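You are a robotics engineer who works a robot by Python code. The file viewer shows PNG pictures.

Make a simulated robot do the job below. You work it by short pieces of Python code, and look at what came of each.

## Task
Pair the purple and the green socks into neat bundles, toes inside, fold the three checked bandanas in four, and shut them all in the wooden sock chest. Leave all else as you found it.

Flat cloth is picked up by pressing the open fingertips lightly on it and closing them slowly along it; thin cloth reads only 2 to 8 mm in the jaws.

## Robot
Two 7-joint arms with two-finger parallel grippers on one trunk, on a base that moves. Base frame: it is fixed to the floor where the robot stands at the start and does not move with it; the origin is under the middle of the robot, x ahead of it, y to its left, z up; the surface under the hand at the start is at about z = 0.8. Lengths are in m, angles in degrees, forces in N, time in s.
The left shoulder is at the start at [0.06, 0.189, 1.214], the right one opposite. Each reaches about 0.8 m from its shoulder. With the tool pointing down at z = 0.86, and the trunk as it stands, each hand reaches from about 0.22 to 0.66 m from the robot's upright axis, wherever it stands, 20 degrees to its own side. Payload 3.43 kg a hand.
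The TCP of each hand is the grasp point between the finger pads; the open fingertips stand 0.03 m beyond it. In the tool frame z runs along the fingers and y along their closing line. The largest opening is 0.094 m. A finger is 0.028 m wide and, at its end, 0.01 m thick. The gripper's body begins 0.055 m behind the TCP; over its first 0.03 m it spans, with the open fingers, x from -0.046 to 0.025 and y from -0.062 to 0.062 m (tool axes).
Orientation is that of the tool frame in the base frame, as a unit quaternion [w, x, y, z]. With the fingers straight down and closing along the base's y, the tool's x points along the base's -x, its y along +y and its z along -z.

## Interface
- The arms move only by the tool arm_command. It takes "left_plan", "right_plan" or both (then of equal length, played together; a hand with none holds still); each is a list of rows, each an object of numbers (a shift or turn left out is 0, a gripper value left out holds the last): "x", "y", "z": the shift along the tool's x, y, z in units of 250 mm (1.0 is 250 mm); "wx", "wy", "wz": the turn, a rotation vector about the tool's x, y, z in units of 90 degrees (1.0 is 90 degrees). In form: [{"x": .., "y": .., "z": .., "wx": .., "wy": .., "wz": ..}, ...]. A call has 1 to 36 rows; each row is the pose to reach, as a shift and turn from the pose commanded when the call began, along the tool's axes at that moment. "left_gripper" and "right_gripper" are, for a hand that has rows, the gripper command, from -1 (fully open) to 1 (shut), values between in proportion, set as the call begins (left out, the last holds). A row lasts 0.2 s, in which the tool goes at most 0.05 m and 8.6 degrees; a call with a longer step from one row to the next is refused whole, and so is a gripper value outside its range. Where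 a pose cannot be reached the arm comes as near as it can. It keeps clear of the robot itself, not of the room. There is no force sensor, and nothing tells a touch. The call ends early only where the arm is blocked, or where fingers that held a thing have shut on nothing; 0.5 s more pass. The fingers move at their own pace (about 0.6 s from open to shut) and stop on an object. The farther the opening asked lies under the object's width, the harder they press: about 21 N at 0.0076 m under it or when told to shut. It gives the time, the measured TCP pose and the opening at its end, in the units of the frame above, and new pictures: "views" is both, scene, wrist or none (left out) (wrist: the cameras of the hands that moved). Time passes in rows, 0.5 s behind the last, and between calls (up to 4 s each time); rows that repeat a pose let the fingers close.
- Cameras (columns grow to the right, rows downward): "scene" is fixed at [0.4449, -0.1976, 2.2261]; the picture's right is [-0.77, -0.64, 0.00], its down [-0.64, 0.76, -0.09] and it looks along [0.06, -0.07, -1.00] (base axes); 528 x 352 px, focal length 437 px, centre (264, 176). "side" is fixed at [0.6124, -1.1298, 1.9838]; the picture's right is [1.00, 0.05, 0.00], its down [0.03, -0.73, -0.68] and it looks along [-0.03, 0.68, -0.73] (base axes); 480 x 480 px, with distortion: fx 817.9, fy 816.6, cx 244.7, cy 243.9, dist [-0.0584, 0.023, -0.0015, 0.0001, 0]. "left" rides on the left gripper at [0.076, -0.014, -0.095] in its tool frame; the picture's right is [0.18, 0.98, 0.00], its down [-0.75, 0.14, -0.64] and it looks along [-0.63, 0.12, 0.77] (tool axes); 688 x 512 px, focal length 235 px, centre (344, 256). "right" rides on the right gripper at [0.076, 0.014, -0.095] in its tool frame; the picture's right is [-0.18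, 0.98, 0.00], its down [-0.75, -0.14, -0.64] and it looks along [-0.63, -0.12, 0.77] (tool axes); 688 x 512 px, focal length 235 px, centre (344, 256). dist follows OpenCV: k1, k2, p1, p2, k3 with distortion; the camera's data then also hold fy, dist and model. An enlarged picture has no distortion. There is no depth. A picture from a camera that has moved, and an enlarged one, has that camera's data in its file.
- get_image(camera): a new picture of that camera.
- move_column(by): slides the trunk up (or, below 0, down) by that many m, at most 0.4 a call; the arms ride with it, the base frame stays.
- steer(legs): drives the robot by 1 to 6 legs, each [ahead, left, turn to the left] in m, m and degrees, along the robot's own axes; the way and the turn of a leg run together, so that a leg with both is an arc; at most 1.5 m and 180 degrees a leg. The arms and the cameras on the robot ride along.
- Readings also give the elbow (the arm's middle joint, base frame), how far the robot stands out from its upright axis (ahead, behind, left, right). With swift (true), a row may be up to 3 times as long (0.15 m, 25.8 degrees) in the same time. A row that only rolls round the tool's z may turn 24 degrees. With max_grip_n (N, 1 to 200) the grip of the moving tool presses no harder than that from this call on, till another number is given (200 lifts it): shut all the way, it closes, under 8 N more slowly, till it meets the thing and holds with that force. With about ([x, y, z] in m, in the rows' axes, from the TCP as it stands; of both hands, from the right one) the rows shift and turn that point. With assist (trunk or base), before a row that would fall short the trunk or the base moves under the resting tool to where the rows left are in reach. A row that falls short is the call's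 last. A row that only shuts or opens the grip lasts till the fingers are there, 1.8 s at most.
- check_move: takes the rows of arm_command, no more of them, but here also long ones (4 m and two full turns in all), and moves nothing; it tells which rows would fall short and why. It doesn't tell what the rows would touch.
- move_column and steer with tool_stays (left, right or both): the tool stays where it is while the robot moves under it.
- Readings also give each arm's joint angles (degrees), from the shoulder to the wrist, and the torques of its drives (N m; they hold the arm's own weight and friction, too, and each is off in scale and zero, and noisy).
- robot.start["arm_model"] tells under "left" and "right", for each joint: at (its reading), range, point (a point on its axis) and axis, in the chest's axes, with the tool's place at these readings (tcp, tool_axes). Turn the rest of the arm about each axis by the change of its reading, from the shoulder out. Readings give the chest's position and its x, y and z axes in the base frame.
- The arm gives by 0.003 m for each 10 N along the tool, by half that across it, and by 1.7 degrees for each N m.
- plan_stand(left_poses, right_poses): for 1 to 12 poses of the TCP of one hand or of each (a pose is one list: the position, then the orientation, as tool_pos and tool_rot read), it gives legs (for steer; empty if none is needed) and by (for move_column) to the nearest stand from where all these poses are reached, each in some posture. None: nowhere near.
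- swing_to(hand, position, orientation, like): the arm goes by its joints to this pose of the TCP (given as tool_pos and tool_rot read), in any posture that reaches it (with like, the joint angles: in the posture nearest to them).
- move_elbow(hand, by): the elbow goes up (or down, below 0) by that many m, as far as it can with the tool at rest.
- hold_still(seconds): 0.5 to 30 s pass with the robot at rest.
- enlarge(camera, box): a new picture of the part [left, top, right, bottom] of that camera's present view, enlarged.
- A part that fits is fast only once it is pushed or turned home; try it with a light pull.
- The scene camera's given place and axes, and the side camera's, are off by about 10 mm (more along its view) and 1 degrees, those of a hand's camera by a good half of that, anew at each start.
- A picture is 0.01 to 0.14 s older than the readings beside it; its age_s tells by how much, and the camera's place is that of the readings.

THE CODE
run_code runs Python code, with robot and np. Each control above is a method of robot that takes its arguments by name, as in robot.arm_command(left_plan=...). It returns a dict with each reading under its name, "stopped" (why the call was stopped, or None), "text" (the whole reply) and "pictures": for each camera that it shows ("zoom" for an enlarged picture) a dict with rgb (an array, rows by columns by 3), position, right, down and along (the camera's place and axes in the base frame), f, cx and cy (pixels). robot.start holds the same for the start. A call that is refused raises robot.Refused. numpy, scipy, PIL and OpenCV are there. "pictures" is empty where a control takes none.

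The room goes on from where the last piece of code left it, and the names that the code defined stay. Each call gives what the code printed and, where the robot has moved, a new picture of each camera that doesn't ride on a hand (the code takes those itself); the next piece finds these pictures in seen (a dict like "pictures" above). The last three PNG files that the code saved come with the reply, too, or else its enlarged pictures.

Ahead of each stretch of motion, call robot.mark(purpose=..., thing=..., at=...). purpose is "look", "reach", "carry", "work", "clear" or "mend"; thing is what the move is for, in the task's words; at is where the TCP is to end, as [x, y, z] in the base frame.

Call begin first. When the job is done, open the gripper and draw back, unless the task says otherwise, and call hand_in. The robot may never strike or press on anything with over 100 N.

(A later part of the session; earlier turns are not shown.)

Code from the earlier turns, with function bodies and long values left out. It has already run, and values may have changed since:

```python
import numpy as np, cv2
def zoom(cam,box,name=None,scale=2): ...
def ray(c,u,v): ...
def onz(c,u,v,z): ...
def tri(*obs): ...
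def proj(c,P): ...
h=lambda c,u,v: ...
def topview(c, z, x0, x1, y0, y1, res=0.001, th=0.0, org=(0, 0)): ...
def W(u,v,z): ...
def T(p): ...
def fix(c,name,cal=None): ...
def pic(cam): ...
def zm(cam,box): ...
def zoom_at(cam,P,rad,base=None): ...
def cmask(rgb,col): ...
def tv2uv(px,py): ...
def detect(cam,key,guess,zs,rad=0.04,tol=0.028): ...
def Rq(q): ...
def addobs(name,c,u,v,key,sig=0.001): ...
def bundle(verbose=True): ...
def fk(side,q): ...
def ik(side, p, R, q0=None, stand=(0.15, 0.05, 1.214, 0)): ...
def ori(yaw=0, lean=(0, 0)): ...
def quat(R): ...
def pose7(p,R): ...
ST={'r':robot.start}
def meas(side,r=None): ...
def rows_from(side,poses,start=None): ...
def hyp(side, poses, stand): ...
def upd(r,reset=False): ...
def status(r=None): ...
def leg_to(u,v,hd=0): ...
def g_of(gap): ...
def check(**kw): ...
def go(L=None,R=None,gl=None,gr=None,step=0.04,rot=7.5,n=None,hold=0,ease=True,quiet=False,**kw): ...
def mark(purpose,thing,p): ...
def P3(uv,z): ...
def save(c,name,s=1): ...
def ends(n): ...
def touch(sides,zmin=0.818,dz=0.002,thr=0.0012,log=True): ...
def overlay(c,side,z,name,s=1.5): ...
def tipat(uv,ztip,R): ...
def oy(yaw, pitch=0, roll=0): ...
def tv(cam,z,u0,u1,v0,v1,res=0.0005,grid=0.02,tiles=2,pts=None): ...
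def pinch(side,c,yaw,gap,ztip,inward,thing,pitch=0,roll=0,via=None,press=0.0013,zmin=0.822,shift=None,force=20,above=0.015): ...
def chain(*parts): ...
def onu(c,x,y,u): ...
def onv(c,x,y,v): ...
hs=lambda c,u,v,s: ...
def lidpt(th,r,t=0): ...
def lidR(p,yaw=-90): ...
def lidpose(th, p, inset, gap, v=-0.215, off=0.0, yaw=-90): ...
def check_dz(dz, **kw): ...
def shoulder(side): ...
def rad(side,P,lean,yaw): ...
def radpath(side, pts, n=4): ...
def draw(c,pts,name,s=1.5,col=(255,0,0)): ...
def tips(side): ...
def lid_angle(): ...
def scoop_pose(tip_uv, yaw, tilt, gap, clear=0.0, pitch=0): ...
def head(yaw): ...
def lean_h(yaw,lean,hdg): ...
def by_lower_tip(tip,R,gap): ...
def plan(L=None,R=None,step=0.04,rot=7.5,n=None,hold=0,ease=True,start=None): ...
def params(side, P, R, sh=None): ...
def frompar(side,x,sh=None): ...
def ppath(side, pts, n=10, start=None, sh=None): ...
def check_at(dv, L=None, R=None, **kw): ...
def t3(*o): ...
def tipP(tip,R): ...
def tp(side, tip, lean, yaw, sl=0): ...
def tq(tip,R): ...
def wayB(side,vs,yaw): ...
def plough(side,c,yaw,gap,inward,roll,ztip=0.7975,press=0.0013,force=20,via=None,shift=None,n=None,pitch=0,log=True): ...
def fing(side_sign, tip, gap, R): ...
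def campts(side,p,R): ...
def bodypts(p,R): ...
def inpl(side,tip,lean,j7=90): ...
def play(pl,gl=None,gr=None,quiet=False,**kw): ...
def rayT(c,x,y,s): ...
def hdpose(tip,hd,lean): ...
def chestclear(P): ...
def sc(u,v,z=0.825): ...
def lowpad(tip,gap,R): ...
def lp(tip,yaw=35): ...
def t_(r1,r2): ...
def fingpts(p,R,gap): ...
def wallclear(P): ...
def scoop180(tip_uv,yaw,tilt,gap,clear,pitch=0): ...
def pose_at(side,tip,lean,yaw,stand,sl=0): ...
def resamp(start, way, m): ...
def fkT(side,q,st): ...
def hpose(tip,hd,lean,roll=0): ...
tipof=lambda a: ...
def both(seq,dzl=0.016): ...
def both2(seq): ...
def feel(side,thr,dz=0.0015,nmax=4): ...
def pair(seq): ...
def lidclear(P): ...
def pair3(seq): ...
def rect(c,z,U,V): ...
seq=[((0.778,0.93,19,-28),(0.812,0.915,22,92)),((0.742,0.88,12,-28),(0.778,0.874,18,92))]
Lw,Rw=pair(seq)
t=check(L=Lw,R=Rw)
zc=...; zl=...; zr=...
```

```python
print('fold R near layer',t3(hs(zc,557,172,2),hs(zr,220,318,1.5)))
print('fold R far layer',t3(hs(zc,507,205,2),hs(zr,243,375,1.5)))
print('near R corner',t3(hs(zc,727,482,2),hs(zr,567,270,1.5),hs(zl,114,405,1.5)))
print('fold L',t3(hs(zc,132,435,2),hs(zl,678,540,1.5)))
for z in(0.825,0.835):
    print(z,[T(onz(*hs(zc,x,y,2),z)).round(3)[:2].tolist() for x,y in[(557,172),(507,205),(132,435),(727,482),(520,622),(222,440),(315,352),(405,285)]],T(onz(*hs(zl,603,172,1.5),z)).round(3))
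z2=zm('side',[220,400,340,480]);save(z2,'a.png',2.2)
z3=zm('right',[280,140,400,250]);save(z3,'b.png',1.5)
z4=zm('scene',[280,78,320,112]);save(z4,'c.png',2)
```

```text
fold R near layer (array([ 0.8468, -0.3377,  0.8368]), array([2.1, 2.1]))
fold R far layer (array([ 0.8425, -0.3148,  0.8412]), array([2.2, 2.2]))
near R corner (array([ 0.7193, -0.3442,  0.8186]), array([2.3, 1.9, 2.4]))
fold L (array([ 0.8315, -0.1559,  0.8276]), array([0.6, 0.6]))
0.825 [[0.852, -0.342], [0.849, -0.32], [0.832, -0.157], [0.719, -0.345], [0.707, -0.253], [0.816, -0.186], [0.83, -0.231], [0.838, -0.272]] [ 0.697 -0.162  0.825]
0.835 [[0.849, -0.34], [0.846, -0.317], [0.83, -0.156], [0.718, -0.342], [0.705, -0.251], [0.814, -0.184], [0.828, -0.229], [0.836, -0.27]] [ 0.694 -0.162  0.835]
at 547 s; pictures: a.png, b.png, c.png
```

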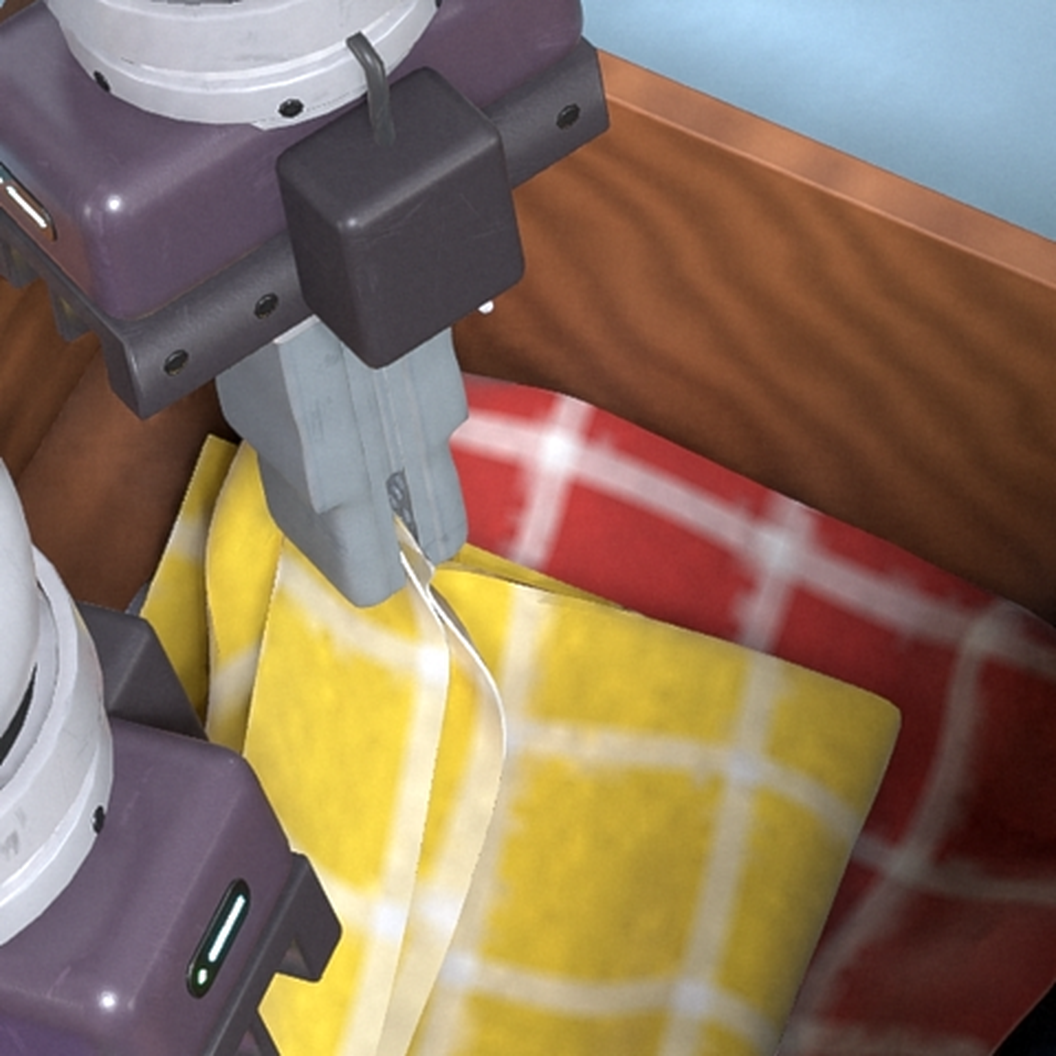

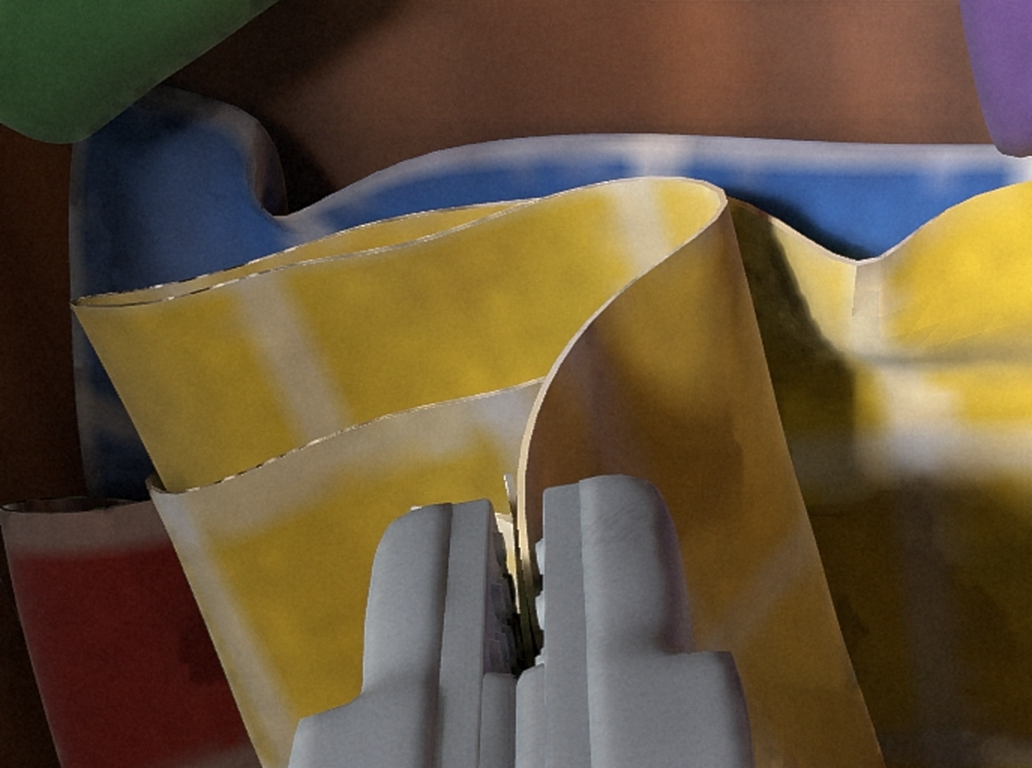

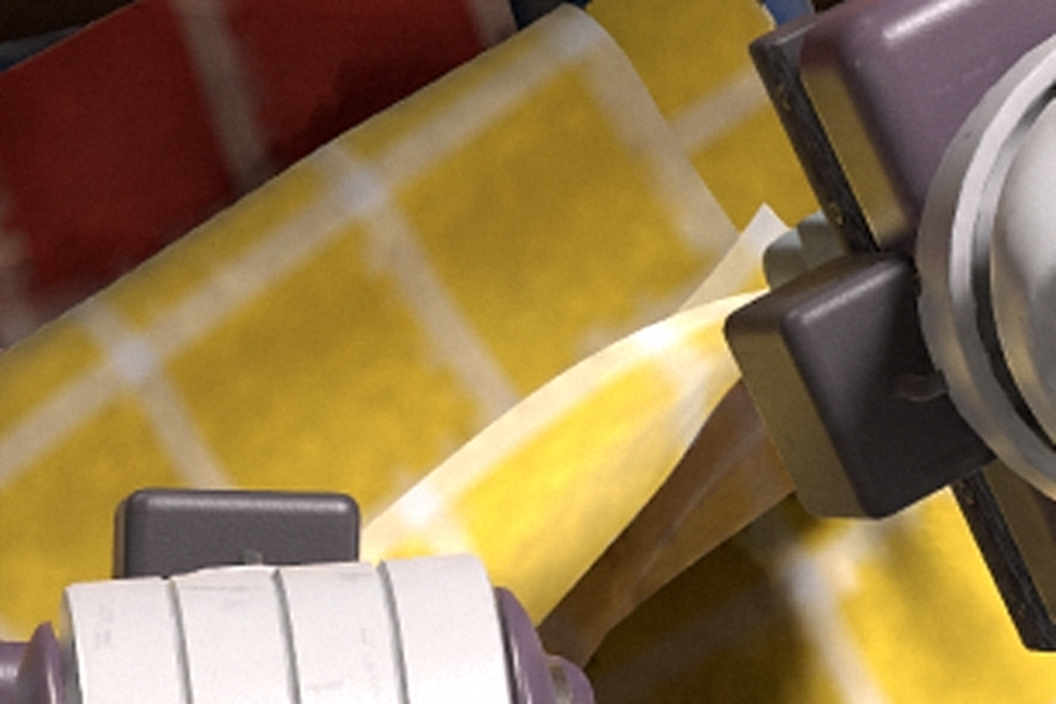

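```python
seq=[((0.785,0.955,21,-27),(0.815,0.942,23,92)),((0.845,0.992,31,-25),(0.868,0.978,30,91)),((0.876,0.985,37,-24),(0.886,0.972,33,90)),((0.879,0.942,38,-24),(0.885,0.928,33,90))]
Lw,Rw=pair(seq)
t=check(L=Lw,R=Rw)
for s,Wp in(('left',Lw),('right',Rw)):
    print(s,[float(wallclear(np.r_[bodypts(*p),campts(s,*p) if campts.__code__.co_argcount==3 else campts(*p),fingpts(*p,0.003)])) for p in Wp[4::5]],[float(lidclear(np.r_[bodypts(*p),fingpts(*p,0.003)])) for p in Wp[4::5]])
    q=np.array(ST['r'][s+'_joint angles'])
    for p in Wp[9::10]:
        q,e=ik(s,*p,q,stand=(0.1806,-0.173,1.227,0));print(q.round(0),round(e,4))
```

```text
7 rows: every row is in reach
left [0.041, 0.052, 0.063, 0.071, 0.065, 0.053, 0.039, 0.018] [0.115, 0.101, 0.084, 0.059, 0.04, 0.028, 0.024, 0.021]
[-21.  47.  33.  53.  -0.  27.  -6.] 0.0
[-19.  50.  28.  49.  -0.  22.  -6.] 0.0
[-18.  55.  26.  46.  -1.  16.  -5.] 0.0
[-18.  62.  25.  43.  -1.  12.  -5.] 0.0
right [0.052, 0.077, 0.063, 0.054, 0.048, 0.04, 0.027, 0.007] [0.097, 0.083, 0.066, 0.039, 0.028, 0.021, 0.02, 0.019]
[ -4.  56.   9.  76.   1.  15. -89.] 0.0
[ -3.  59.   5.  69.   1.  16. -89.] 0.0
[ -3.  63.   4.  67.   1.  13. -88.] 0.0
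[ -3.  68.   5.  64.   2.  10. -88.] 0.0
at 547 s; pictures: scene, side
```

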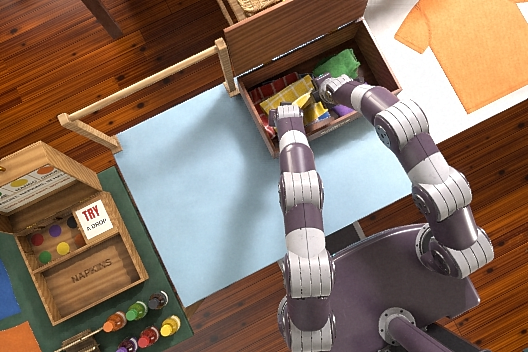

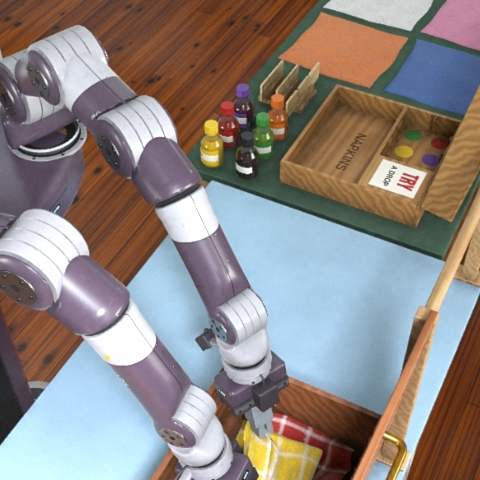

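```python
seq=[((0.785,0.955,21,-27),(0.815,0.942,23,92)),((0.845,0.992,31,-25),(0.868,0.978,30,91)),((0.876,0.985,37,-24),(0.886,0.972,33,90)),((0.879,0.946,38,-24),(0.883,0.932,33,90))]
Lw,Rw=pair(seq)
mark('mend','yellow checked bandana',Rw[-1][0])
r=go(L=Lw,R=Rw,n=13)
zr=zm('right',[280,40,660,380]);save(zr,'a.png',1.5)
zc=zm('scene',[265,45,345,135]);save(zc,'b.png',2)
zl=zm('left',[120,0,560,330]);save(zl,'c.png',1.5)
```

```text
left pos [ 0.8622 -0.1856  0.9696] err mm [ 0.8  0.7 -0. ] deg [-0.1 -0.2  0. ] gap 0.0023 q [-17.3, 57.5, 30.6, 42.6, 0.4, 11.0, -6.5]
right pos [ 0.8668 -0.3241  0.9582] err mm [0.1 1.9 1. ] deg [-0.1  0.2  0. ] gap 0.0031 q [-4.3, 65.5, 6.9, 65.1, -1.8, 9.6, -84.5]
t 550.6 stand [ 0.1806 -0.173 ] -0.5 chest z 1.2268 stopped None
at 551 s; pictures: scene, side, a.png, b.png, c.png
```

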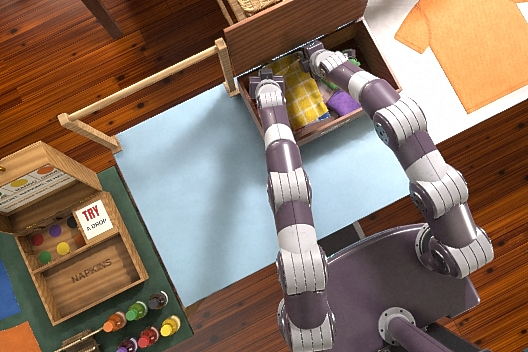

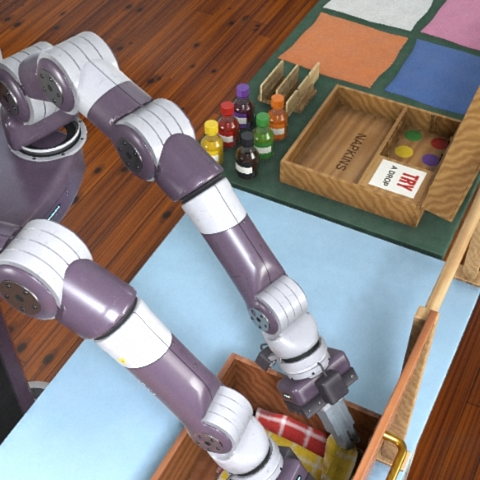

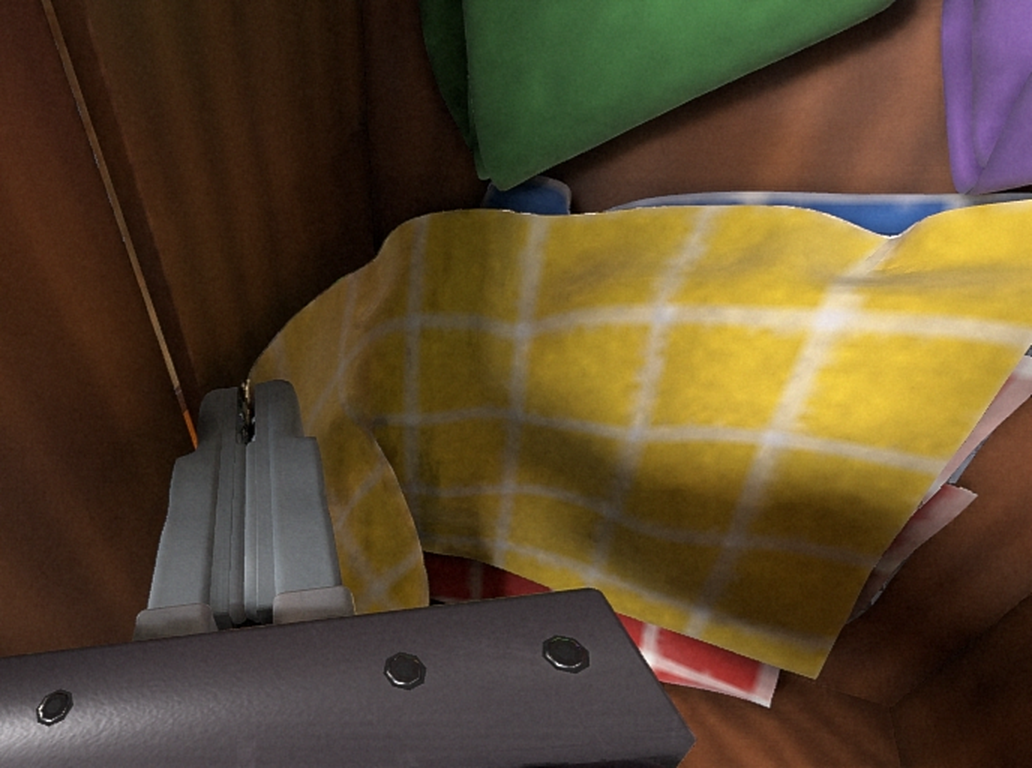

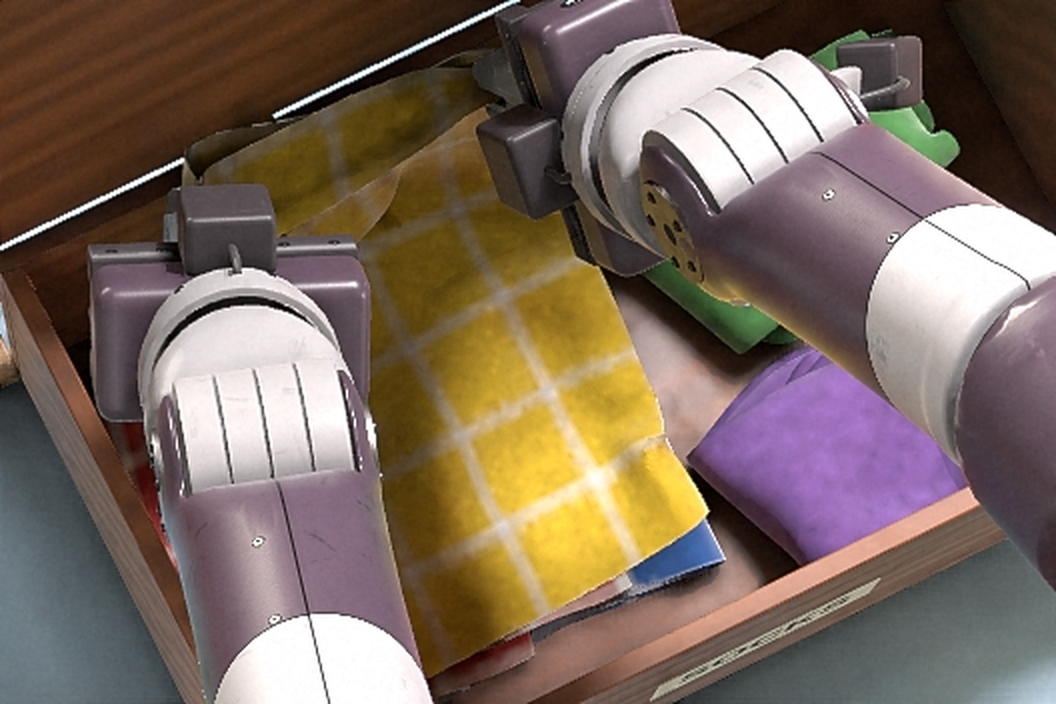

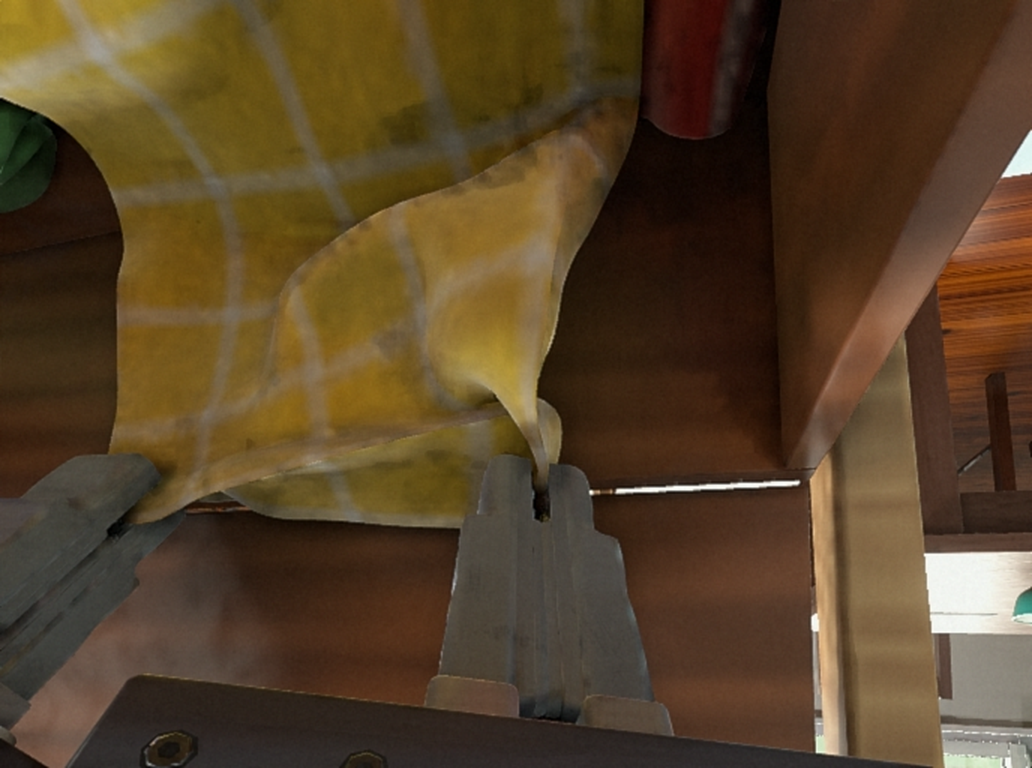

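```python
seq=[((0.832,0.946,30,-26),(0.853,0.928,28,91)),((0.79,0.922,21,-28),(0.82,0.908,23,92)),((0.756,0.878,15,-28),(0.793,0.873,21,92))]
Lw,Rw=pair(seq)
t=check(L=Lw,R=Rw)
for s,Wp in(('left',Lw),('right',Rw)):
    print(s,[float(wallclear(np.r_[bodypts(*p),campts(s,*p) if campts.__code__.co_argcount==3 else campts(*p),fingpts(*p,0.003)])) for p in Wp[4::5]])
if 'short' not in t:
    mark('work','yellow checked bandana',Rw[-1][0])
    r=go(L=Lw,R=Rw,n=9)
    zr=zm('right',[200,30,640,400]);save(zr,'a.png',1.5)
    zc=zm('scene',[265,55,345,135]);save(zc,'b.png',2)
    zl=zm('left',[120,0,560,330]);save(zl,'c.png',1.5)
```

```text
5 rows: every row is in reach
left [0.038, 0.049, 0.046, 0.04, 0.039, 0.02]
right [0.024, 0.039, 0.056, 0.068, 0.05, 0.037]
left pos [ 0.75   -0.1904  0.9084] err mm [ 1.2 -1.2  1.4] deg [-0.7 -0.4  0.2] gap 0.0023 q [-21.2, 53.9, 33.9, 52.1, 1.0, 24.3, -6.8]
right pos [ 0.7802 -0.3223  0.9006] err mm [-2.1  3.5 -0.4] deg [0.1 0.3 0.1] gap 0.0031 q [-5.0, 61.7, 12.9, 75.5, -0.3, 9.0, -87.3]
t 552.8 stand [ 0.1806 -0.173 ] -0.5 chest z 1.2268 stopped None
at 553 s; pictures: scene, side, a.png, b.png, c.png
```

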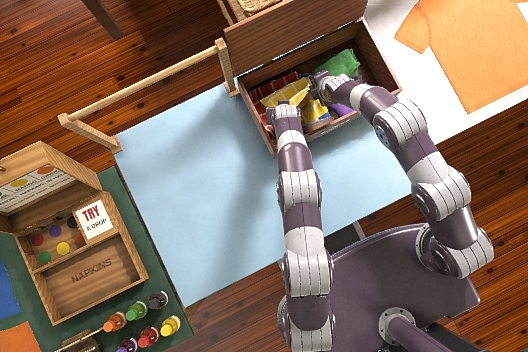

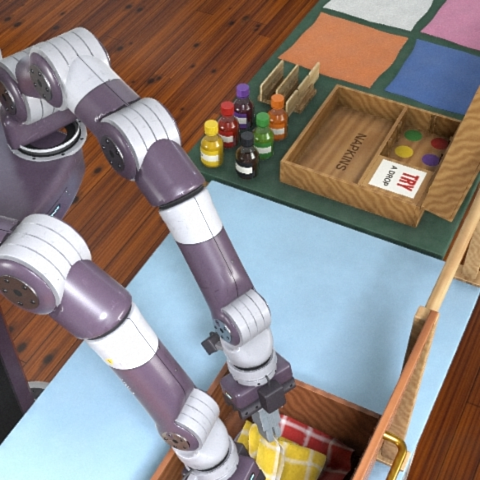

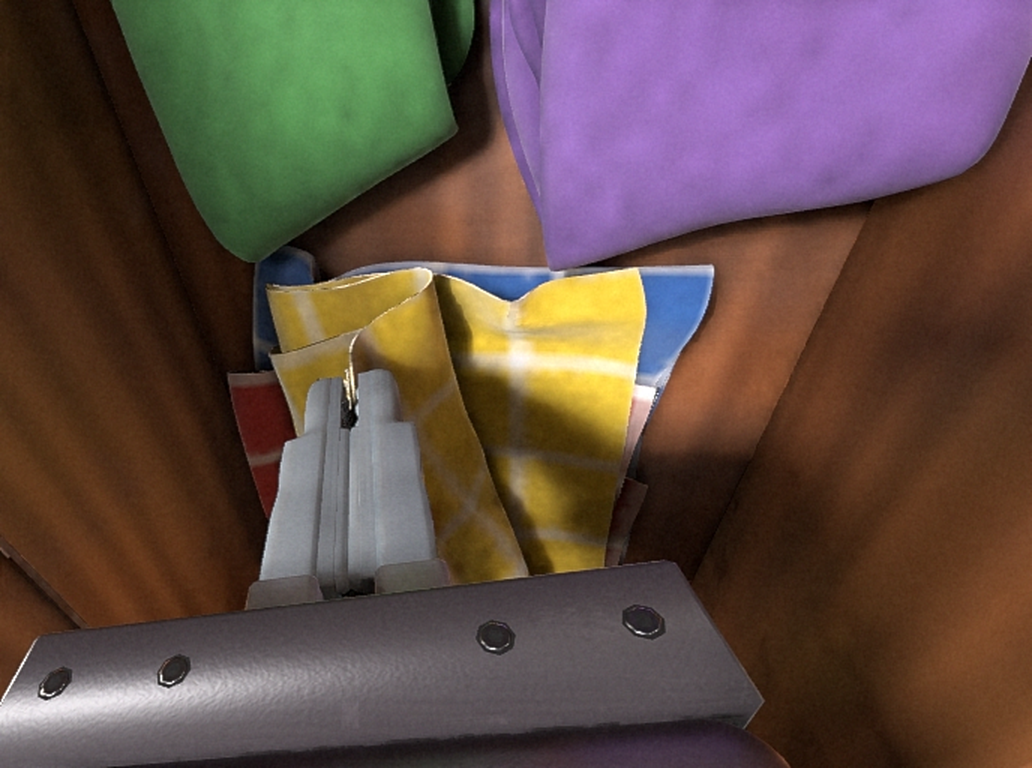

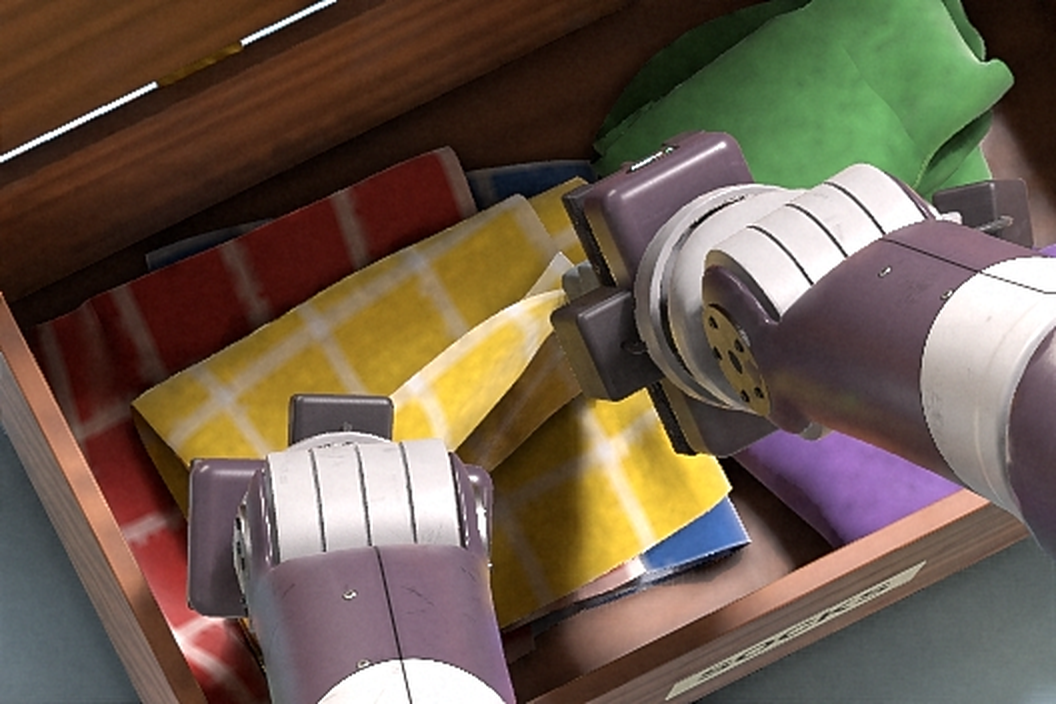

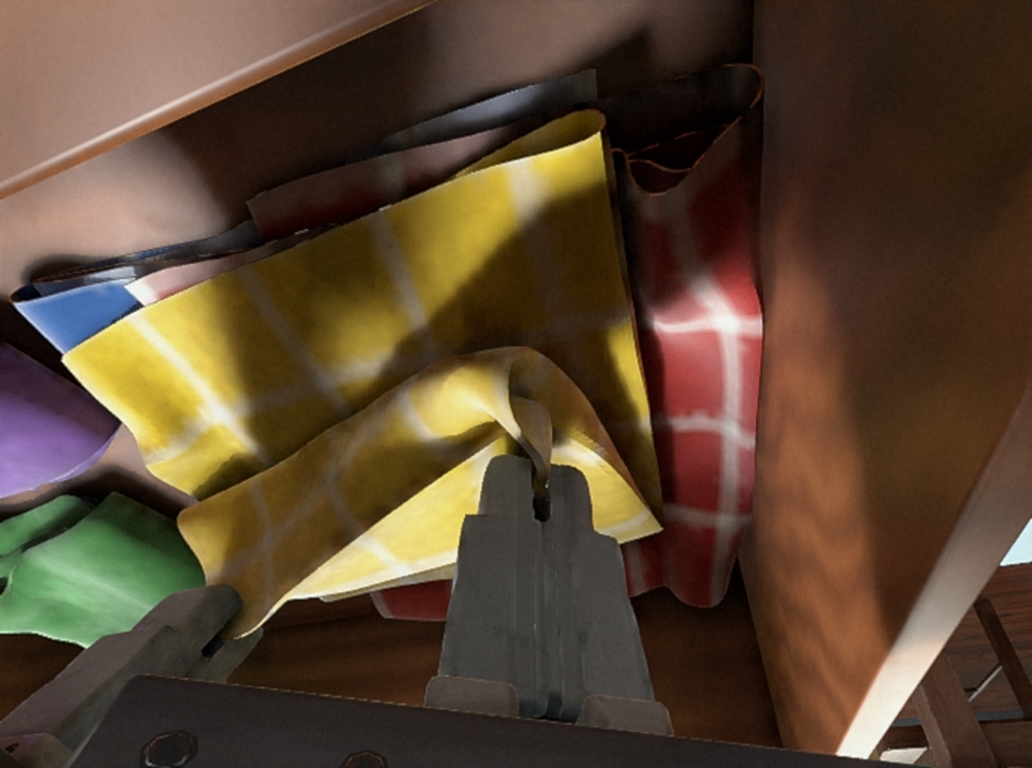

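```python
print('fold R',t3(hs(zc,582,178,2),hs(zr,268,287,1.5)),'fold L',t3(hs(zc,132,405,2),hs(zl,662,530,1.5)))
def body2(p,R,hw=0.049): return np.array([p+R@[a,b,c] for a in np.linspace(-0.046,0.025,4) for b in np.linspace(-hw,hw,5) for c in(-0.055,-0.08,-0.11)])
def cpts(s,p): return campts(s,*p) if campts.__code__.co_argcount==3 else campts(*p)
seqU=[((0.795,0.955,23,-27),(0.822,0.942,24,92)),((0.848,0.985,31,-25),(0.868,0.972,30,91)),((0.877,0.978,37,-24),(0.886,0.965,33,90)),((0.879,0.946,38,-24),(0.883,0.932,33,90))]
seqD=[((0.86,0.912,32,-20),(0.868,0.90,29,90)),((0.83,0.881,24,-14),(0.845,0.869,24,90)),((0.80,0.866,17,-10),(0.822,0.853,20,90))]
Lw,Rw=pair(seqU+seqD)
t=check(L=Lw,R=Rw)
for s,Wp in(('left',Lw),('right',Rw)):
    print(s,[(float(wallclear(body2(*p))),float(wallclear(cpts(s,p))),float(wallclear(fingpts(*p,0.003)))) for p in Wp[39::5]])
    q=np.array(ST['r'][s+'_joint angles'])
    for p in Wp[9::10]:
        q,e=ik(s,*p,q,stand=(0.1806,-0.173,1.227,0));print(q.round(0),round(e,4))
```

```text
fold R (array([ 0.8412, -0.3456,  0.8339]), array([2.3, 2.3])) fold L (array([ 0.842 , -0.1614,  0.8264]), array([0.2, 0.2]))
11 rows: every row is in reach
left [(0.066, 0.04, 0.022), (0.05, 0.028, 0.015), (0.037, 0.023, 0.027), (0.022, 0.021, 0.031), (0.012, 0.023, 0.027), (0.007, 0.015, 0.025), (0.006, 0.013, 0.025)]
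[-21.  48.  32.  53.  -0.  24.  -6.] 0.0
[-19.  52.  26.  49.  -0.  21.  -6.] 0.0
[-18.  57.  24.  47.  -1.  15.  -5.] 0.0
[-18.  61.  25.  44.  -1.  12.  -5.] 0.0
[-19.  66.  23.  43.  -0.  17.  -1.] 0.0
[-19.  69.  19.  44.  -0.  24.   6.] 0.0
[-20.  71.  16.  46.  -0.  29.  11.] 0.0
right [(0.092, 0.121, 0.01), (0.081, 0.112, 0.015), (0.07, 0.107, 0.024), (0.06, 0.104, 0.034), (0.056, 0.104, 0.046), (0.058, 0.095, 0.057), (0.064, 0.086, 0.069)]
[ -3.  57.  11.  74.   1.  15. -89.] 0.0
[ -3.  59.   7.  68.   1.  15. -89.] 0.0
[ -3.  63.   6.  65.   1.  13. -88.] 0.0
[ -3.  67.   7.  64.   2.  10. -88.] 0.0
[ -3.  70.   7.  62.   1.  12. -88.] 0.0
[ -3.  72.   8.  61.   1.  15. -87.] 0.0
[ -3.  72.   8.  63.   1.  17. -87.] 0.0
at 553 s; pictures: scene, side
```

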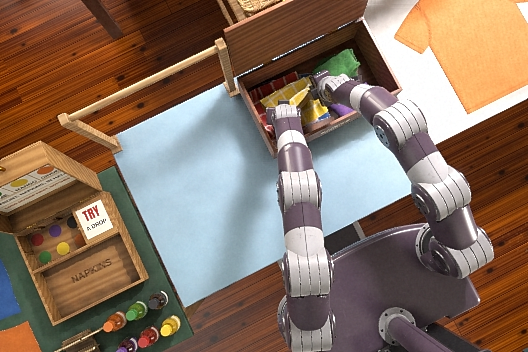

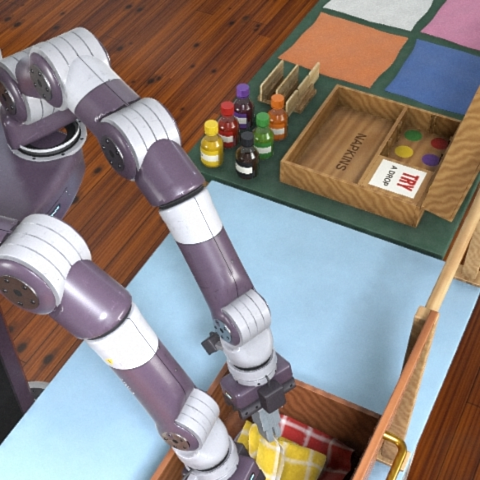

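```python
z3=zm('right',[295,135,400,215]);save(z3,'a.png',1.6)
z2=zm('side',[230,400,340,480]);save(z2,'b.png',2.2)
for nm,(x,y) in dict(fold=(268,287),l4=(310,315),belly=(432,272),farfold=(272,353),line1=(517,360),corner=(640,270)).items():
    print(nm,[T(onz(*hs(zr,x,y,1.5),z)).round(3)[:2].tolist() for z in (0.82,0.83,0.84)])
```

```text
fold [[0.848, -0.339], [0.842, -0.343], [0.835, -0.347]]
l4 [[0.832, -0.327], [0.827, -0.332], [0.821, -0.337]]
belly [[0.781, -0.343], [0.778, -0.347], [0.776, -0.351]]
farfold [[0.856, -0.309], [0.849, -0.315], [0.841, -0.321]]
line1 [[0.751, -0.31], [0.75, -0.316], [0.749, -0.322]]
corner [[0.717, -0.342], [0.719, -0.346], [0.72, -0.35]]
at 553 s; pictures: a.png, b.png
```

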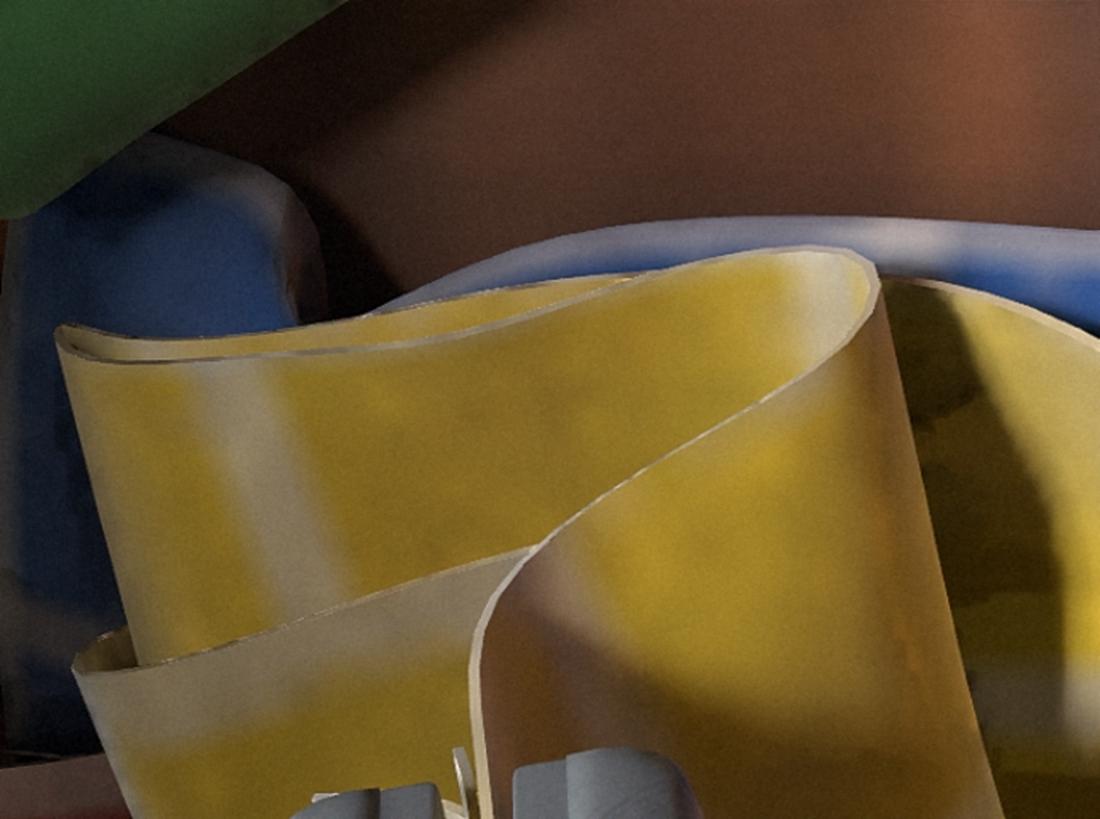

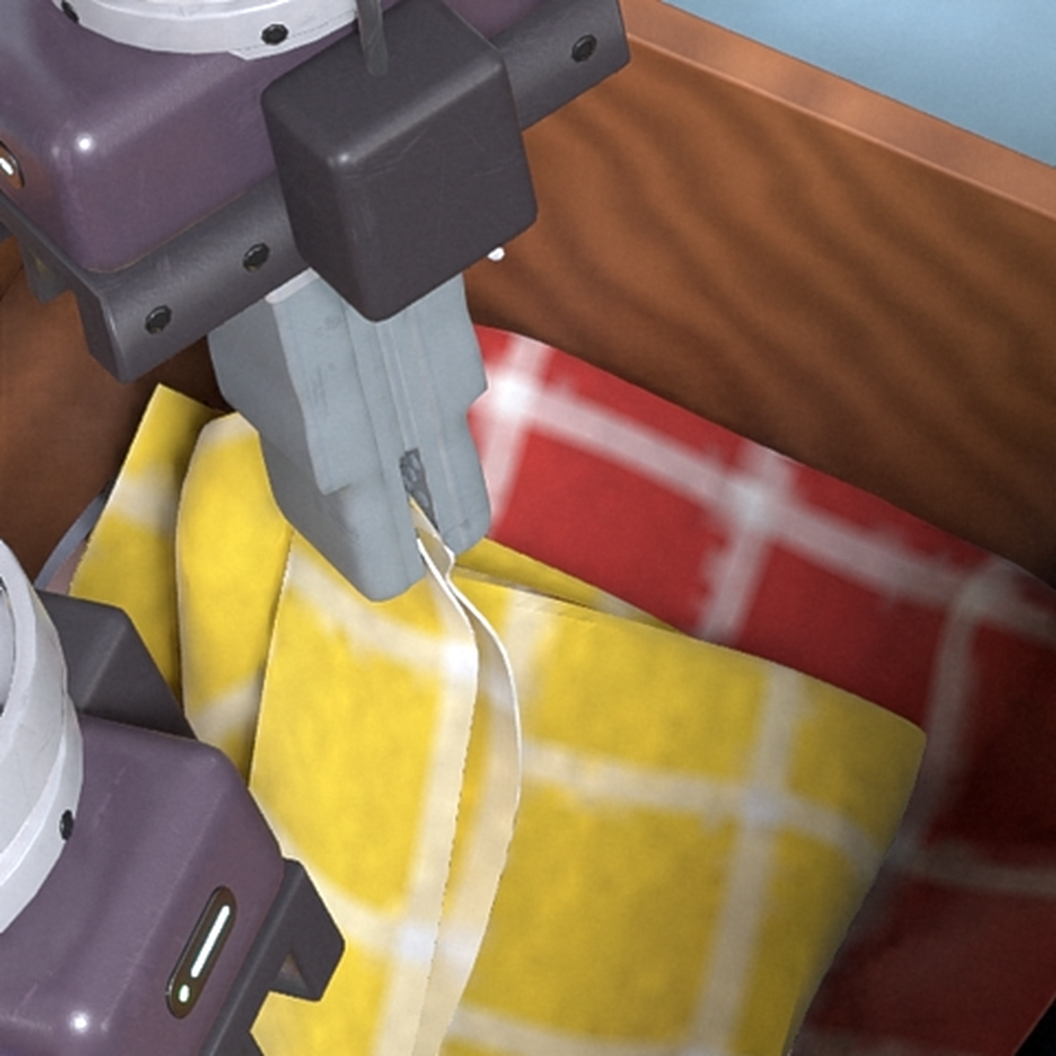

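```python
seqD=[((0.856,0.921,32,-23),(0.873,0.90,32,90)),((0.823,0.893,25,-22),(0.852,0.87,32,90)),((0.792,0.876,19,-22),(0.83,0.854,32,90))]
Lw,Rw=pair(seqU+seqD)
t=check(L=Lw,R=Rw)
for s,Wp in(('left',Lw),('right',Rw)):
    print(s,[(float(wallclear(body2(*p))),float(wallclear(cpts(s,p))),float(wallclear(fingpts(*p,0.003)))) for p in Wp[39::10]])
    q=np.array(ST['r'][s+'_joint angles'])
    for p in Wp[9::10]:
        q,e=ik(s,*p,q,stand=(0.1806,-0.173,1.227,0))
    print(q.round(0),round(e,4))
```

```text
10 rows: every row is in reach
left [(0.066, 0.04, 0.022), (0.047, 0.031, 0.031), (0.025, 0.022, 0.032), (0.014, 0.017, 0.028)]
[-21.  64.  22.  50.  -0.  24.  -1.] 0.0
right [(0.092, 0.121, 0.01), (0.07, 0.105, 0.019), (0.062, 0.088, 0.04), (0.05, 0.061, 0.062)]
[ -3.  66.  20.  66.  -6.  -3. -81.] 0.0
at 553 s; pictures: scene, side
```

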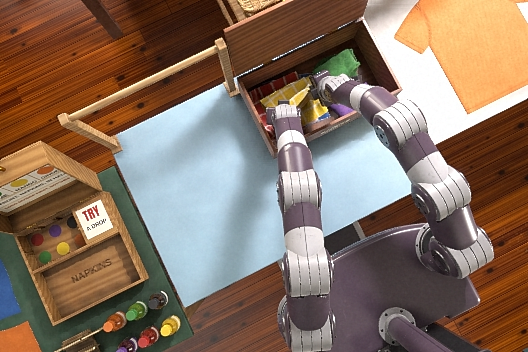

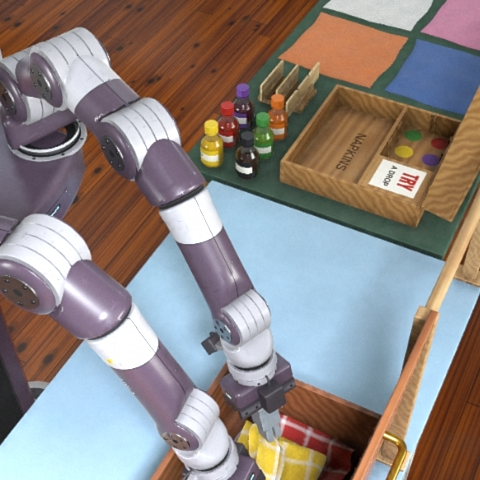

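```python
seqD=[((0.856,0.921,32,-23),(0.873,0.90,30,90)),((0.823,0.893,25,-22),(0.852,0.87,27,90)),((0.792,0.876,19,-22),(0.83,0.854,24,90))]
Lw,Rw=pair(seqU)
mark('mend','yellow checked bandana',Rw[-1][0])
r=go(L=Lw,R=Rw,n=11,quiet=True)
Lw,Rw=pair(seqD)
mark('work','yellow checked bandana',Rw[-1][0])
r=go(L=Lw,R=Rw,n=8)
zr=zm('right',[200,30,640,400]);save(zr,'a.png',1.5)
zc=zm('scene',[265,55,345,135]);save(zc,'b.png',2)
zl=zm('left',[120,0,560,330]);save(zl,'c.png',1.5)
```

```text
left pos [ 0.7843 -0.1899  0.9048] err mm [ 1.4 -1.3  0.4] deg [-0.6 -0.3  0.2] gap 0.0023 q [-20.0, 60.1, 29.5, 47.0, 0.9, 23.7, -2.2]
right pos [ 0.817  -0.3226  0.8815] err mm [-0.8  3.2  0.1] deg [0.1 0.1 0.3] gap 0.0031 q [-4.7, 69.7, 10.9, 64.8, 0.2, 10.5, -86.3]
t 557.5 stand [ 0.1806 -0.173 ] -0.5 chest z 1.2267 stopped None
at 558 s; pictures: scene, side, a.png, b.png, c.png
```

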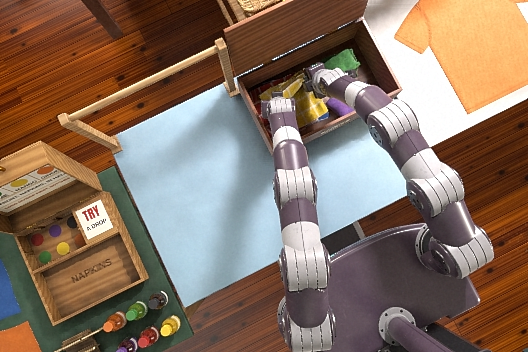

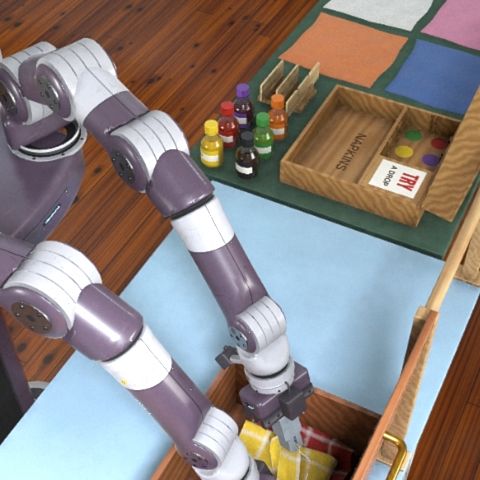

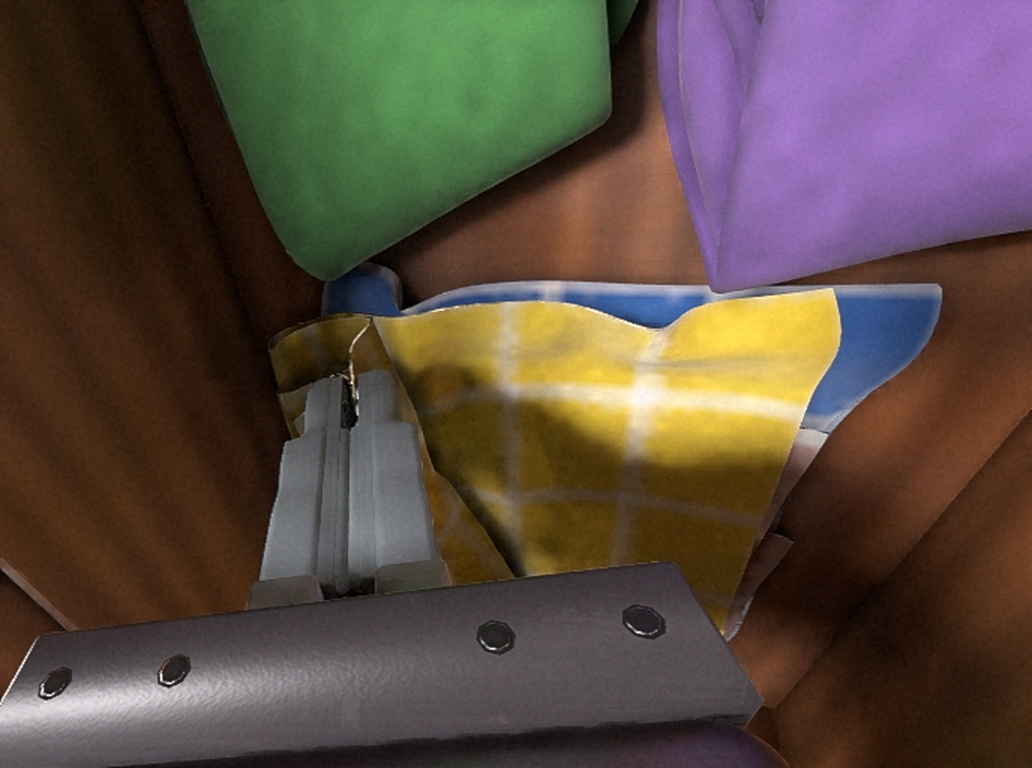

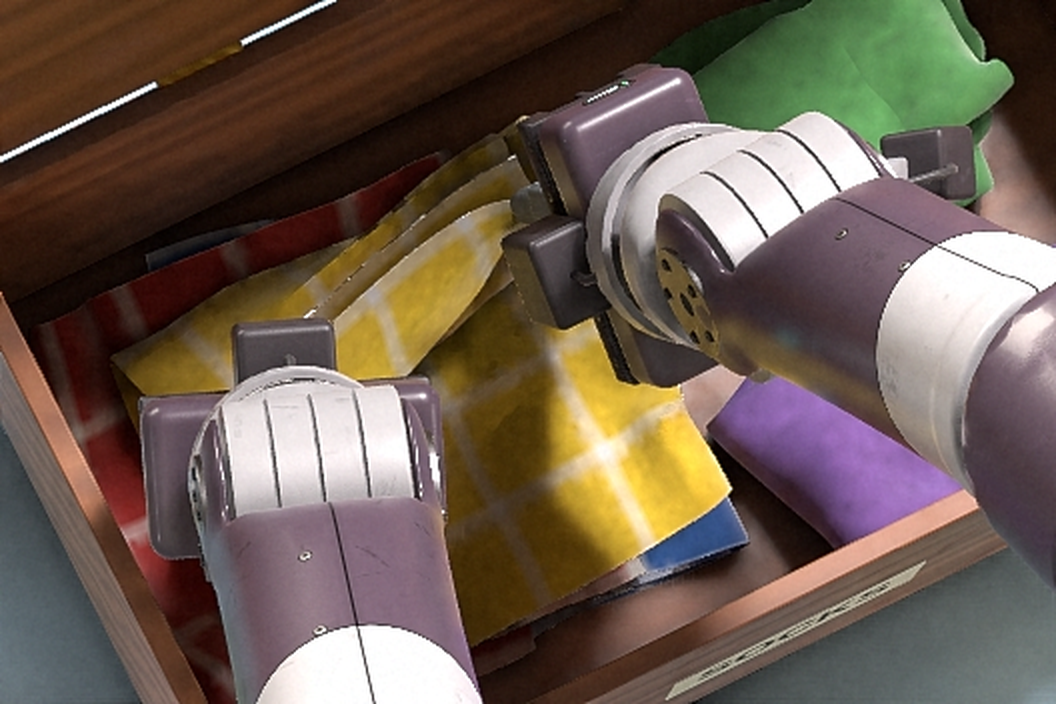

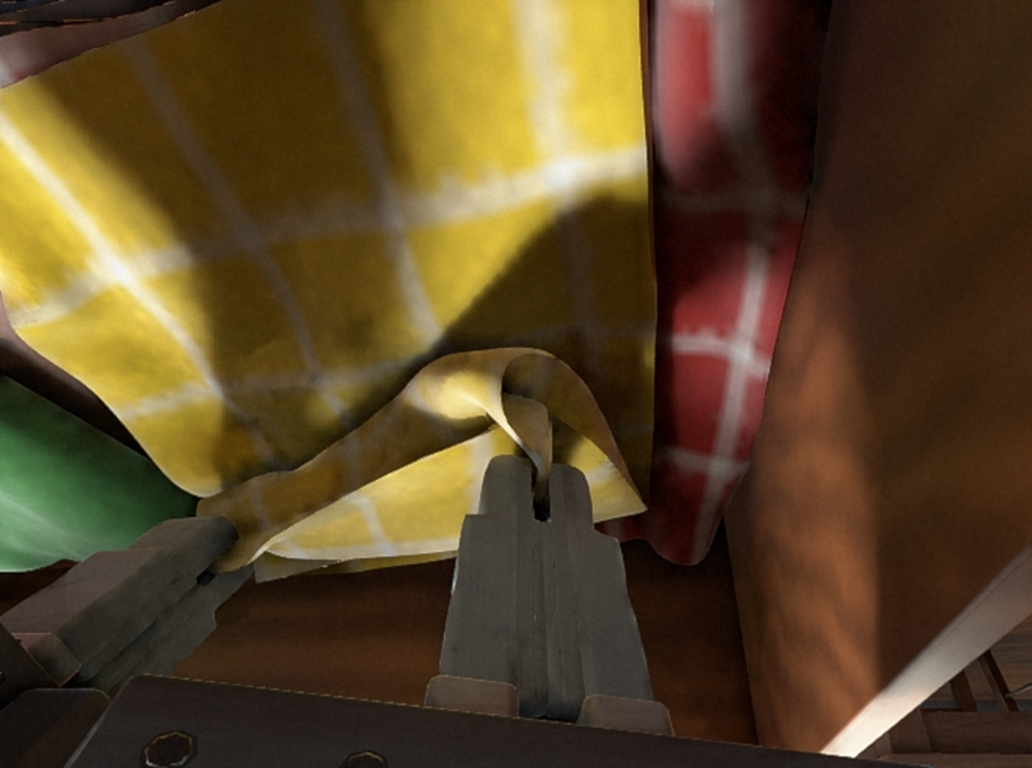

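```python
print('fold R',t3(hs(zc,520,117,2),hs(zr,271,347,1.5)),'fold L',t3(hs(zc,110,357,2),hs(zl,648,511,1.5)))
print([T(onz(*hs(zc,x,y,2),0.835)).round(3)[:2].tolist() for x,y in[(520,117),(495,135),(355,238),(240,275),(110,357)]])
z2=zm('side',[235,395,345,480]);save(z2,'a.png',2.2)
z4=zm('scene',[280,65,320,100]);save(z4,'b.png',2)
z3=zm('right',[295,165,400,245]);save(z3,'c.png',1.6)
```

```text
fold R (array([ 0.8707, -0.3345,  0.8391]), array([2.1, 2.1])) fold L (array([ 0.8611, -0.1615,  0.829 ]), array([0.5, 0.5]))
[[0.874, -0.337], [0.872, -0.325], [0.86, -0.262], [0.866, -0.218], [0.86, -0.161]]
at 558 s; pictures: a.png, b.png, c.png
```

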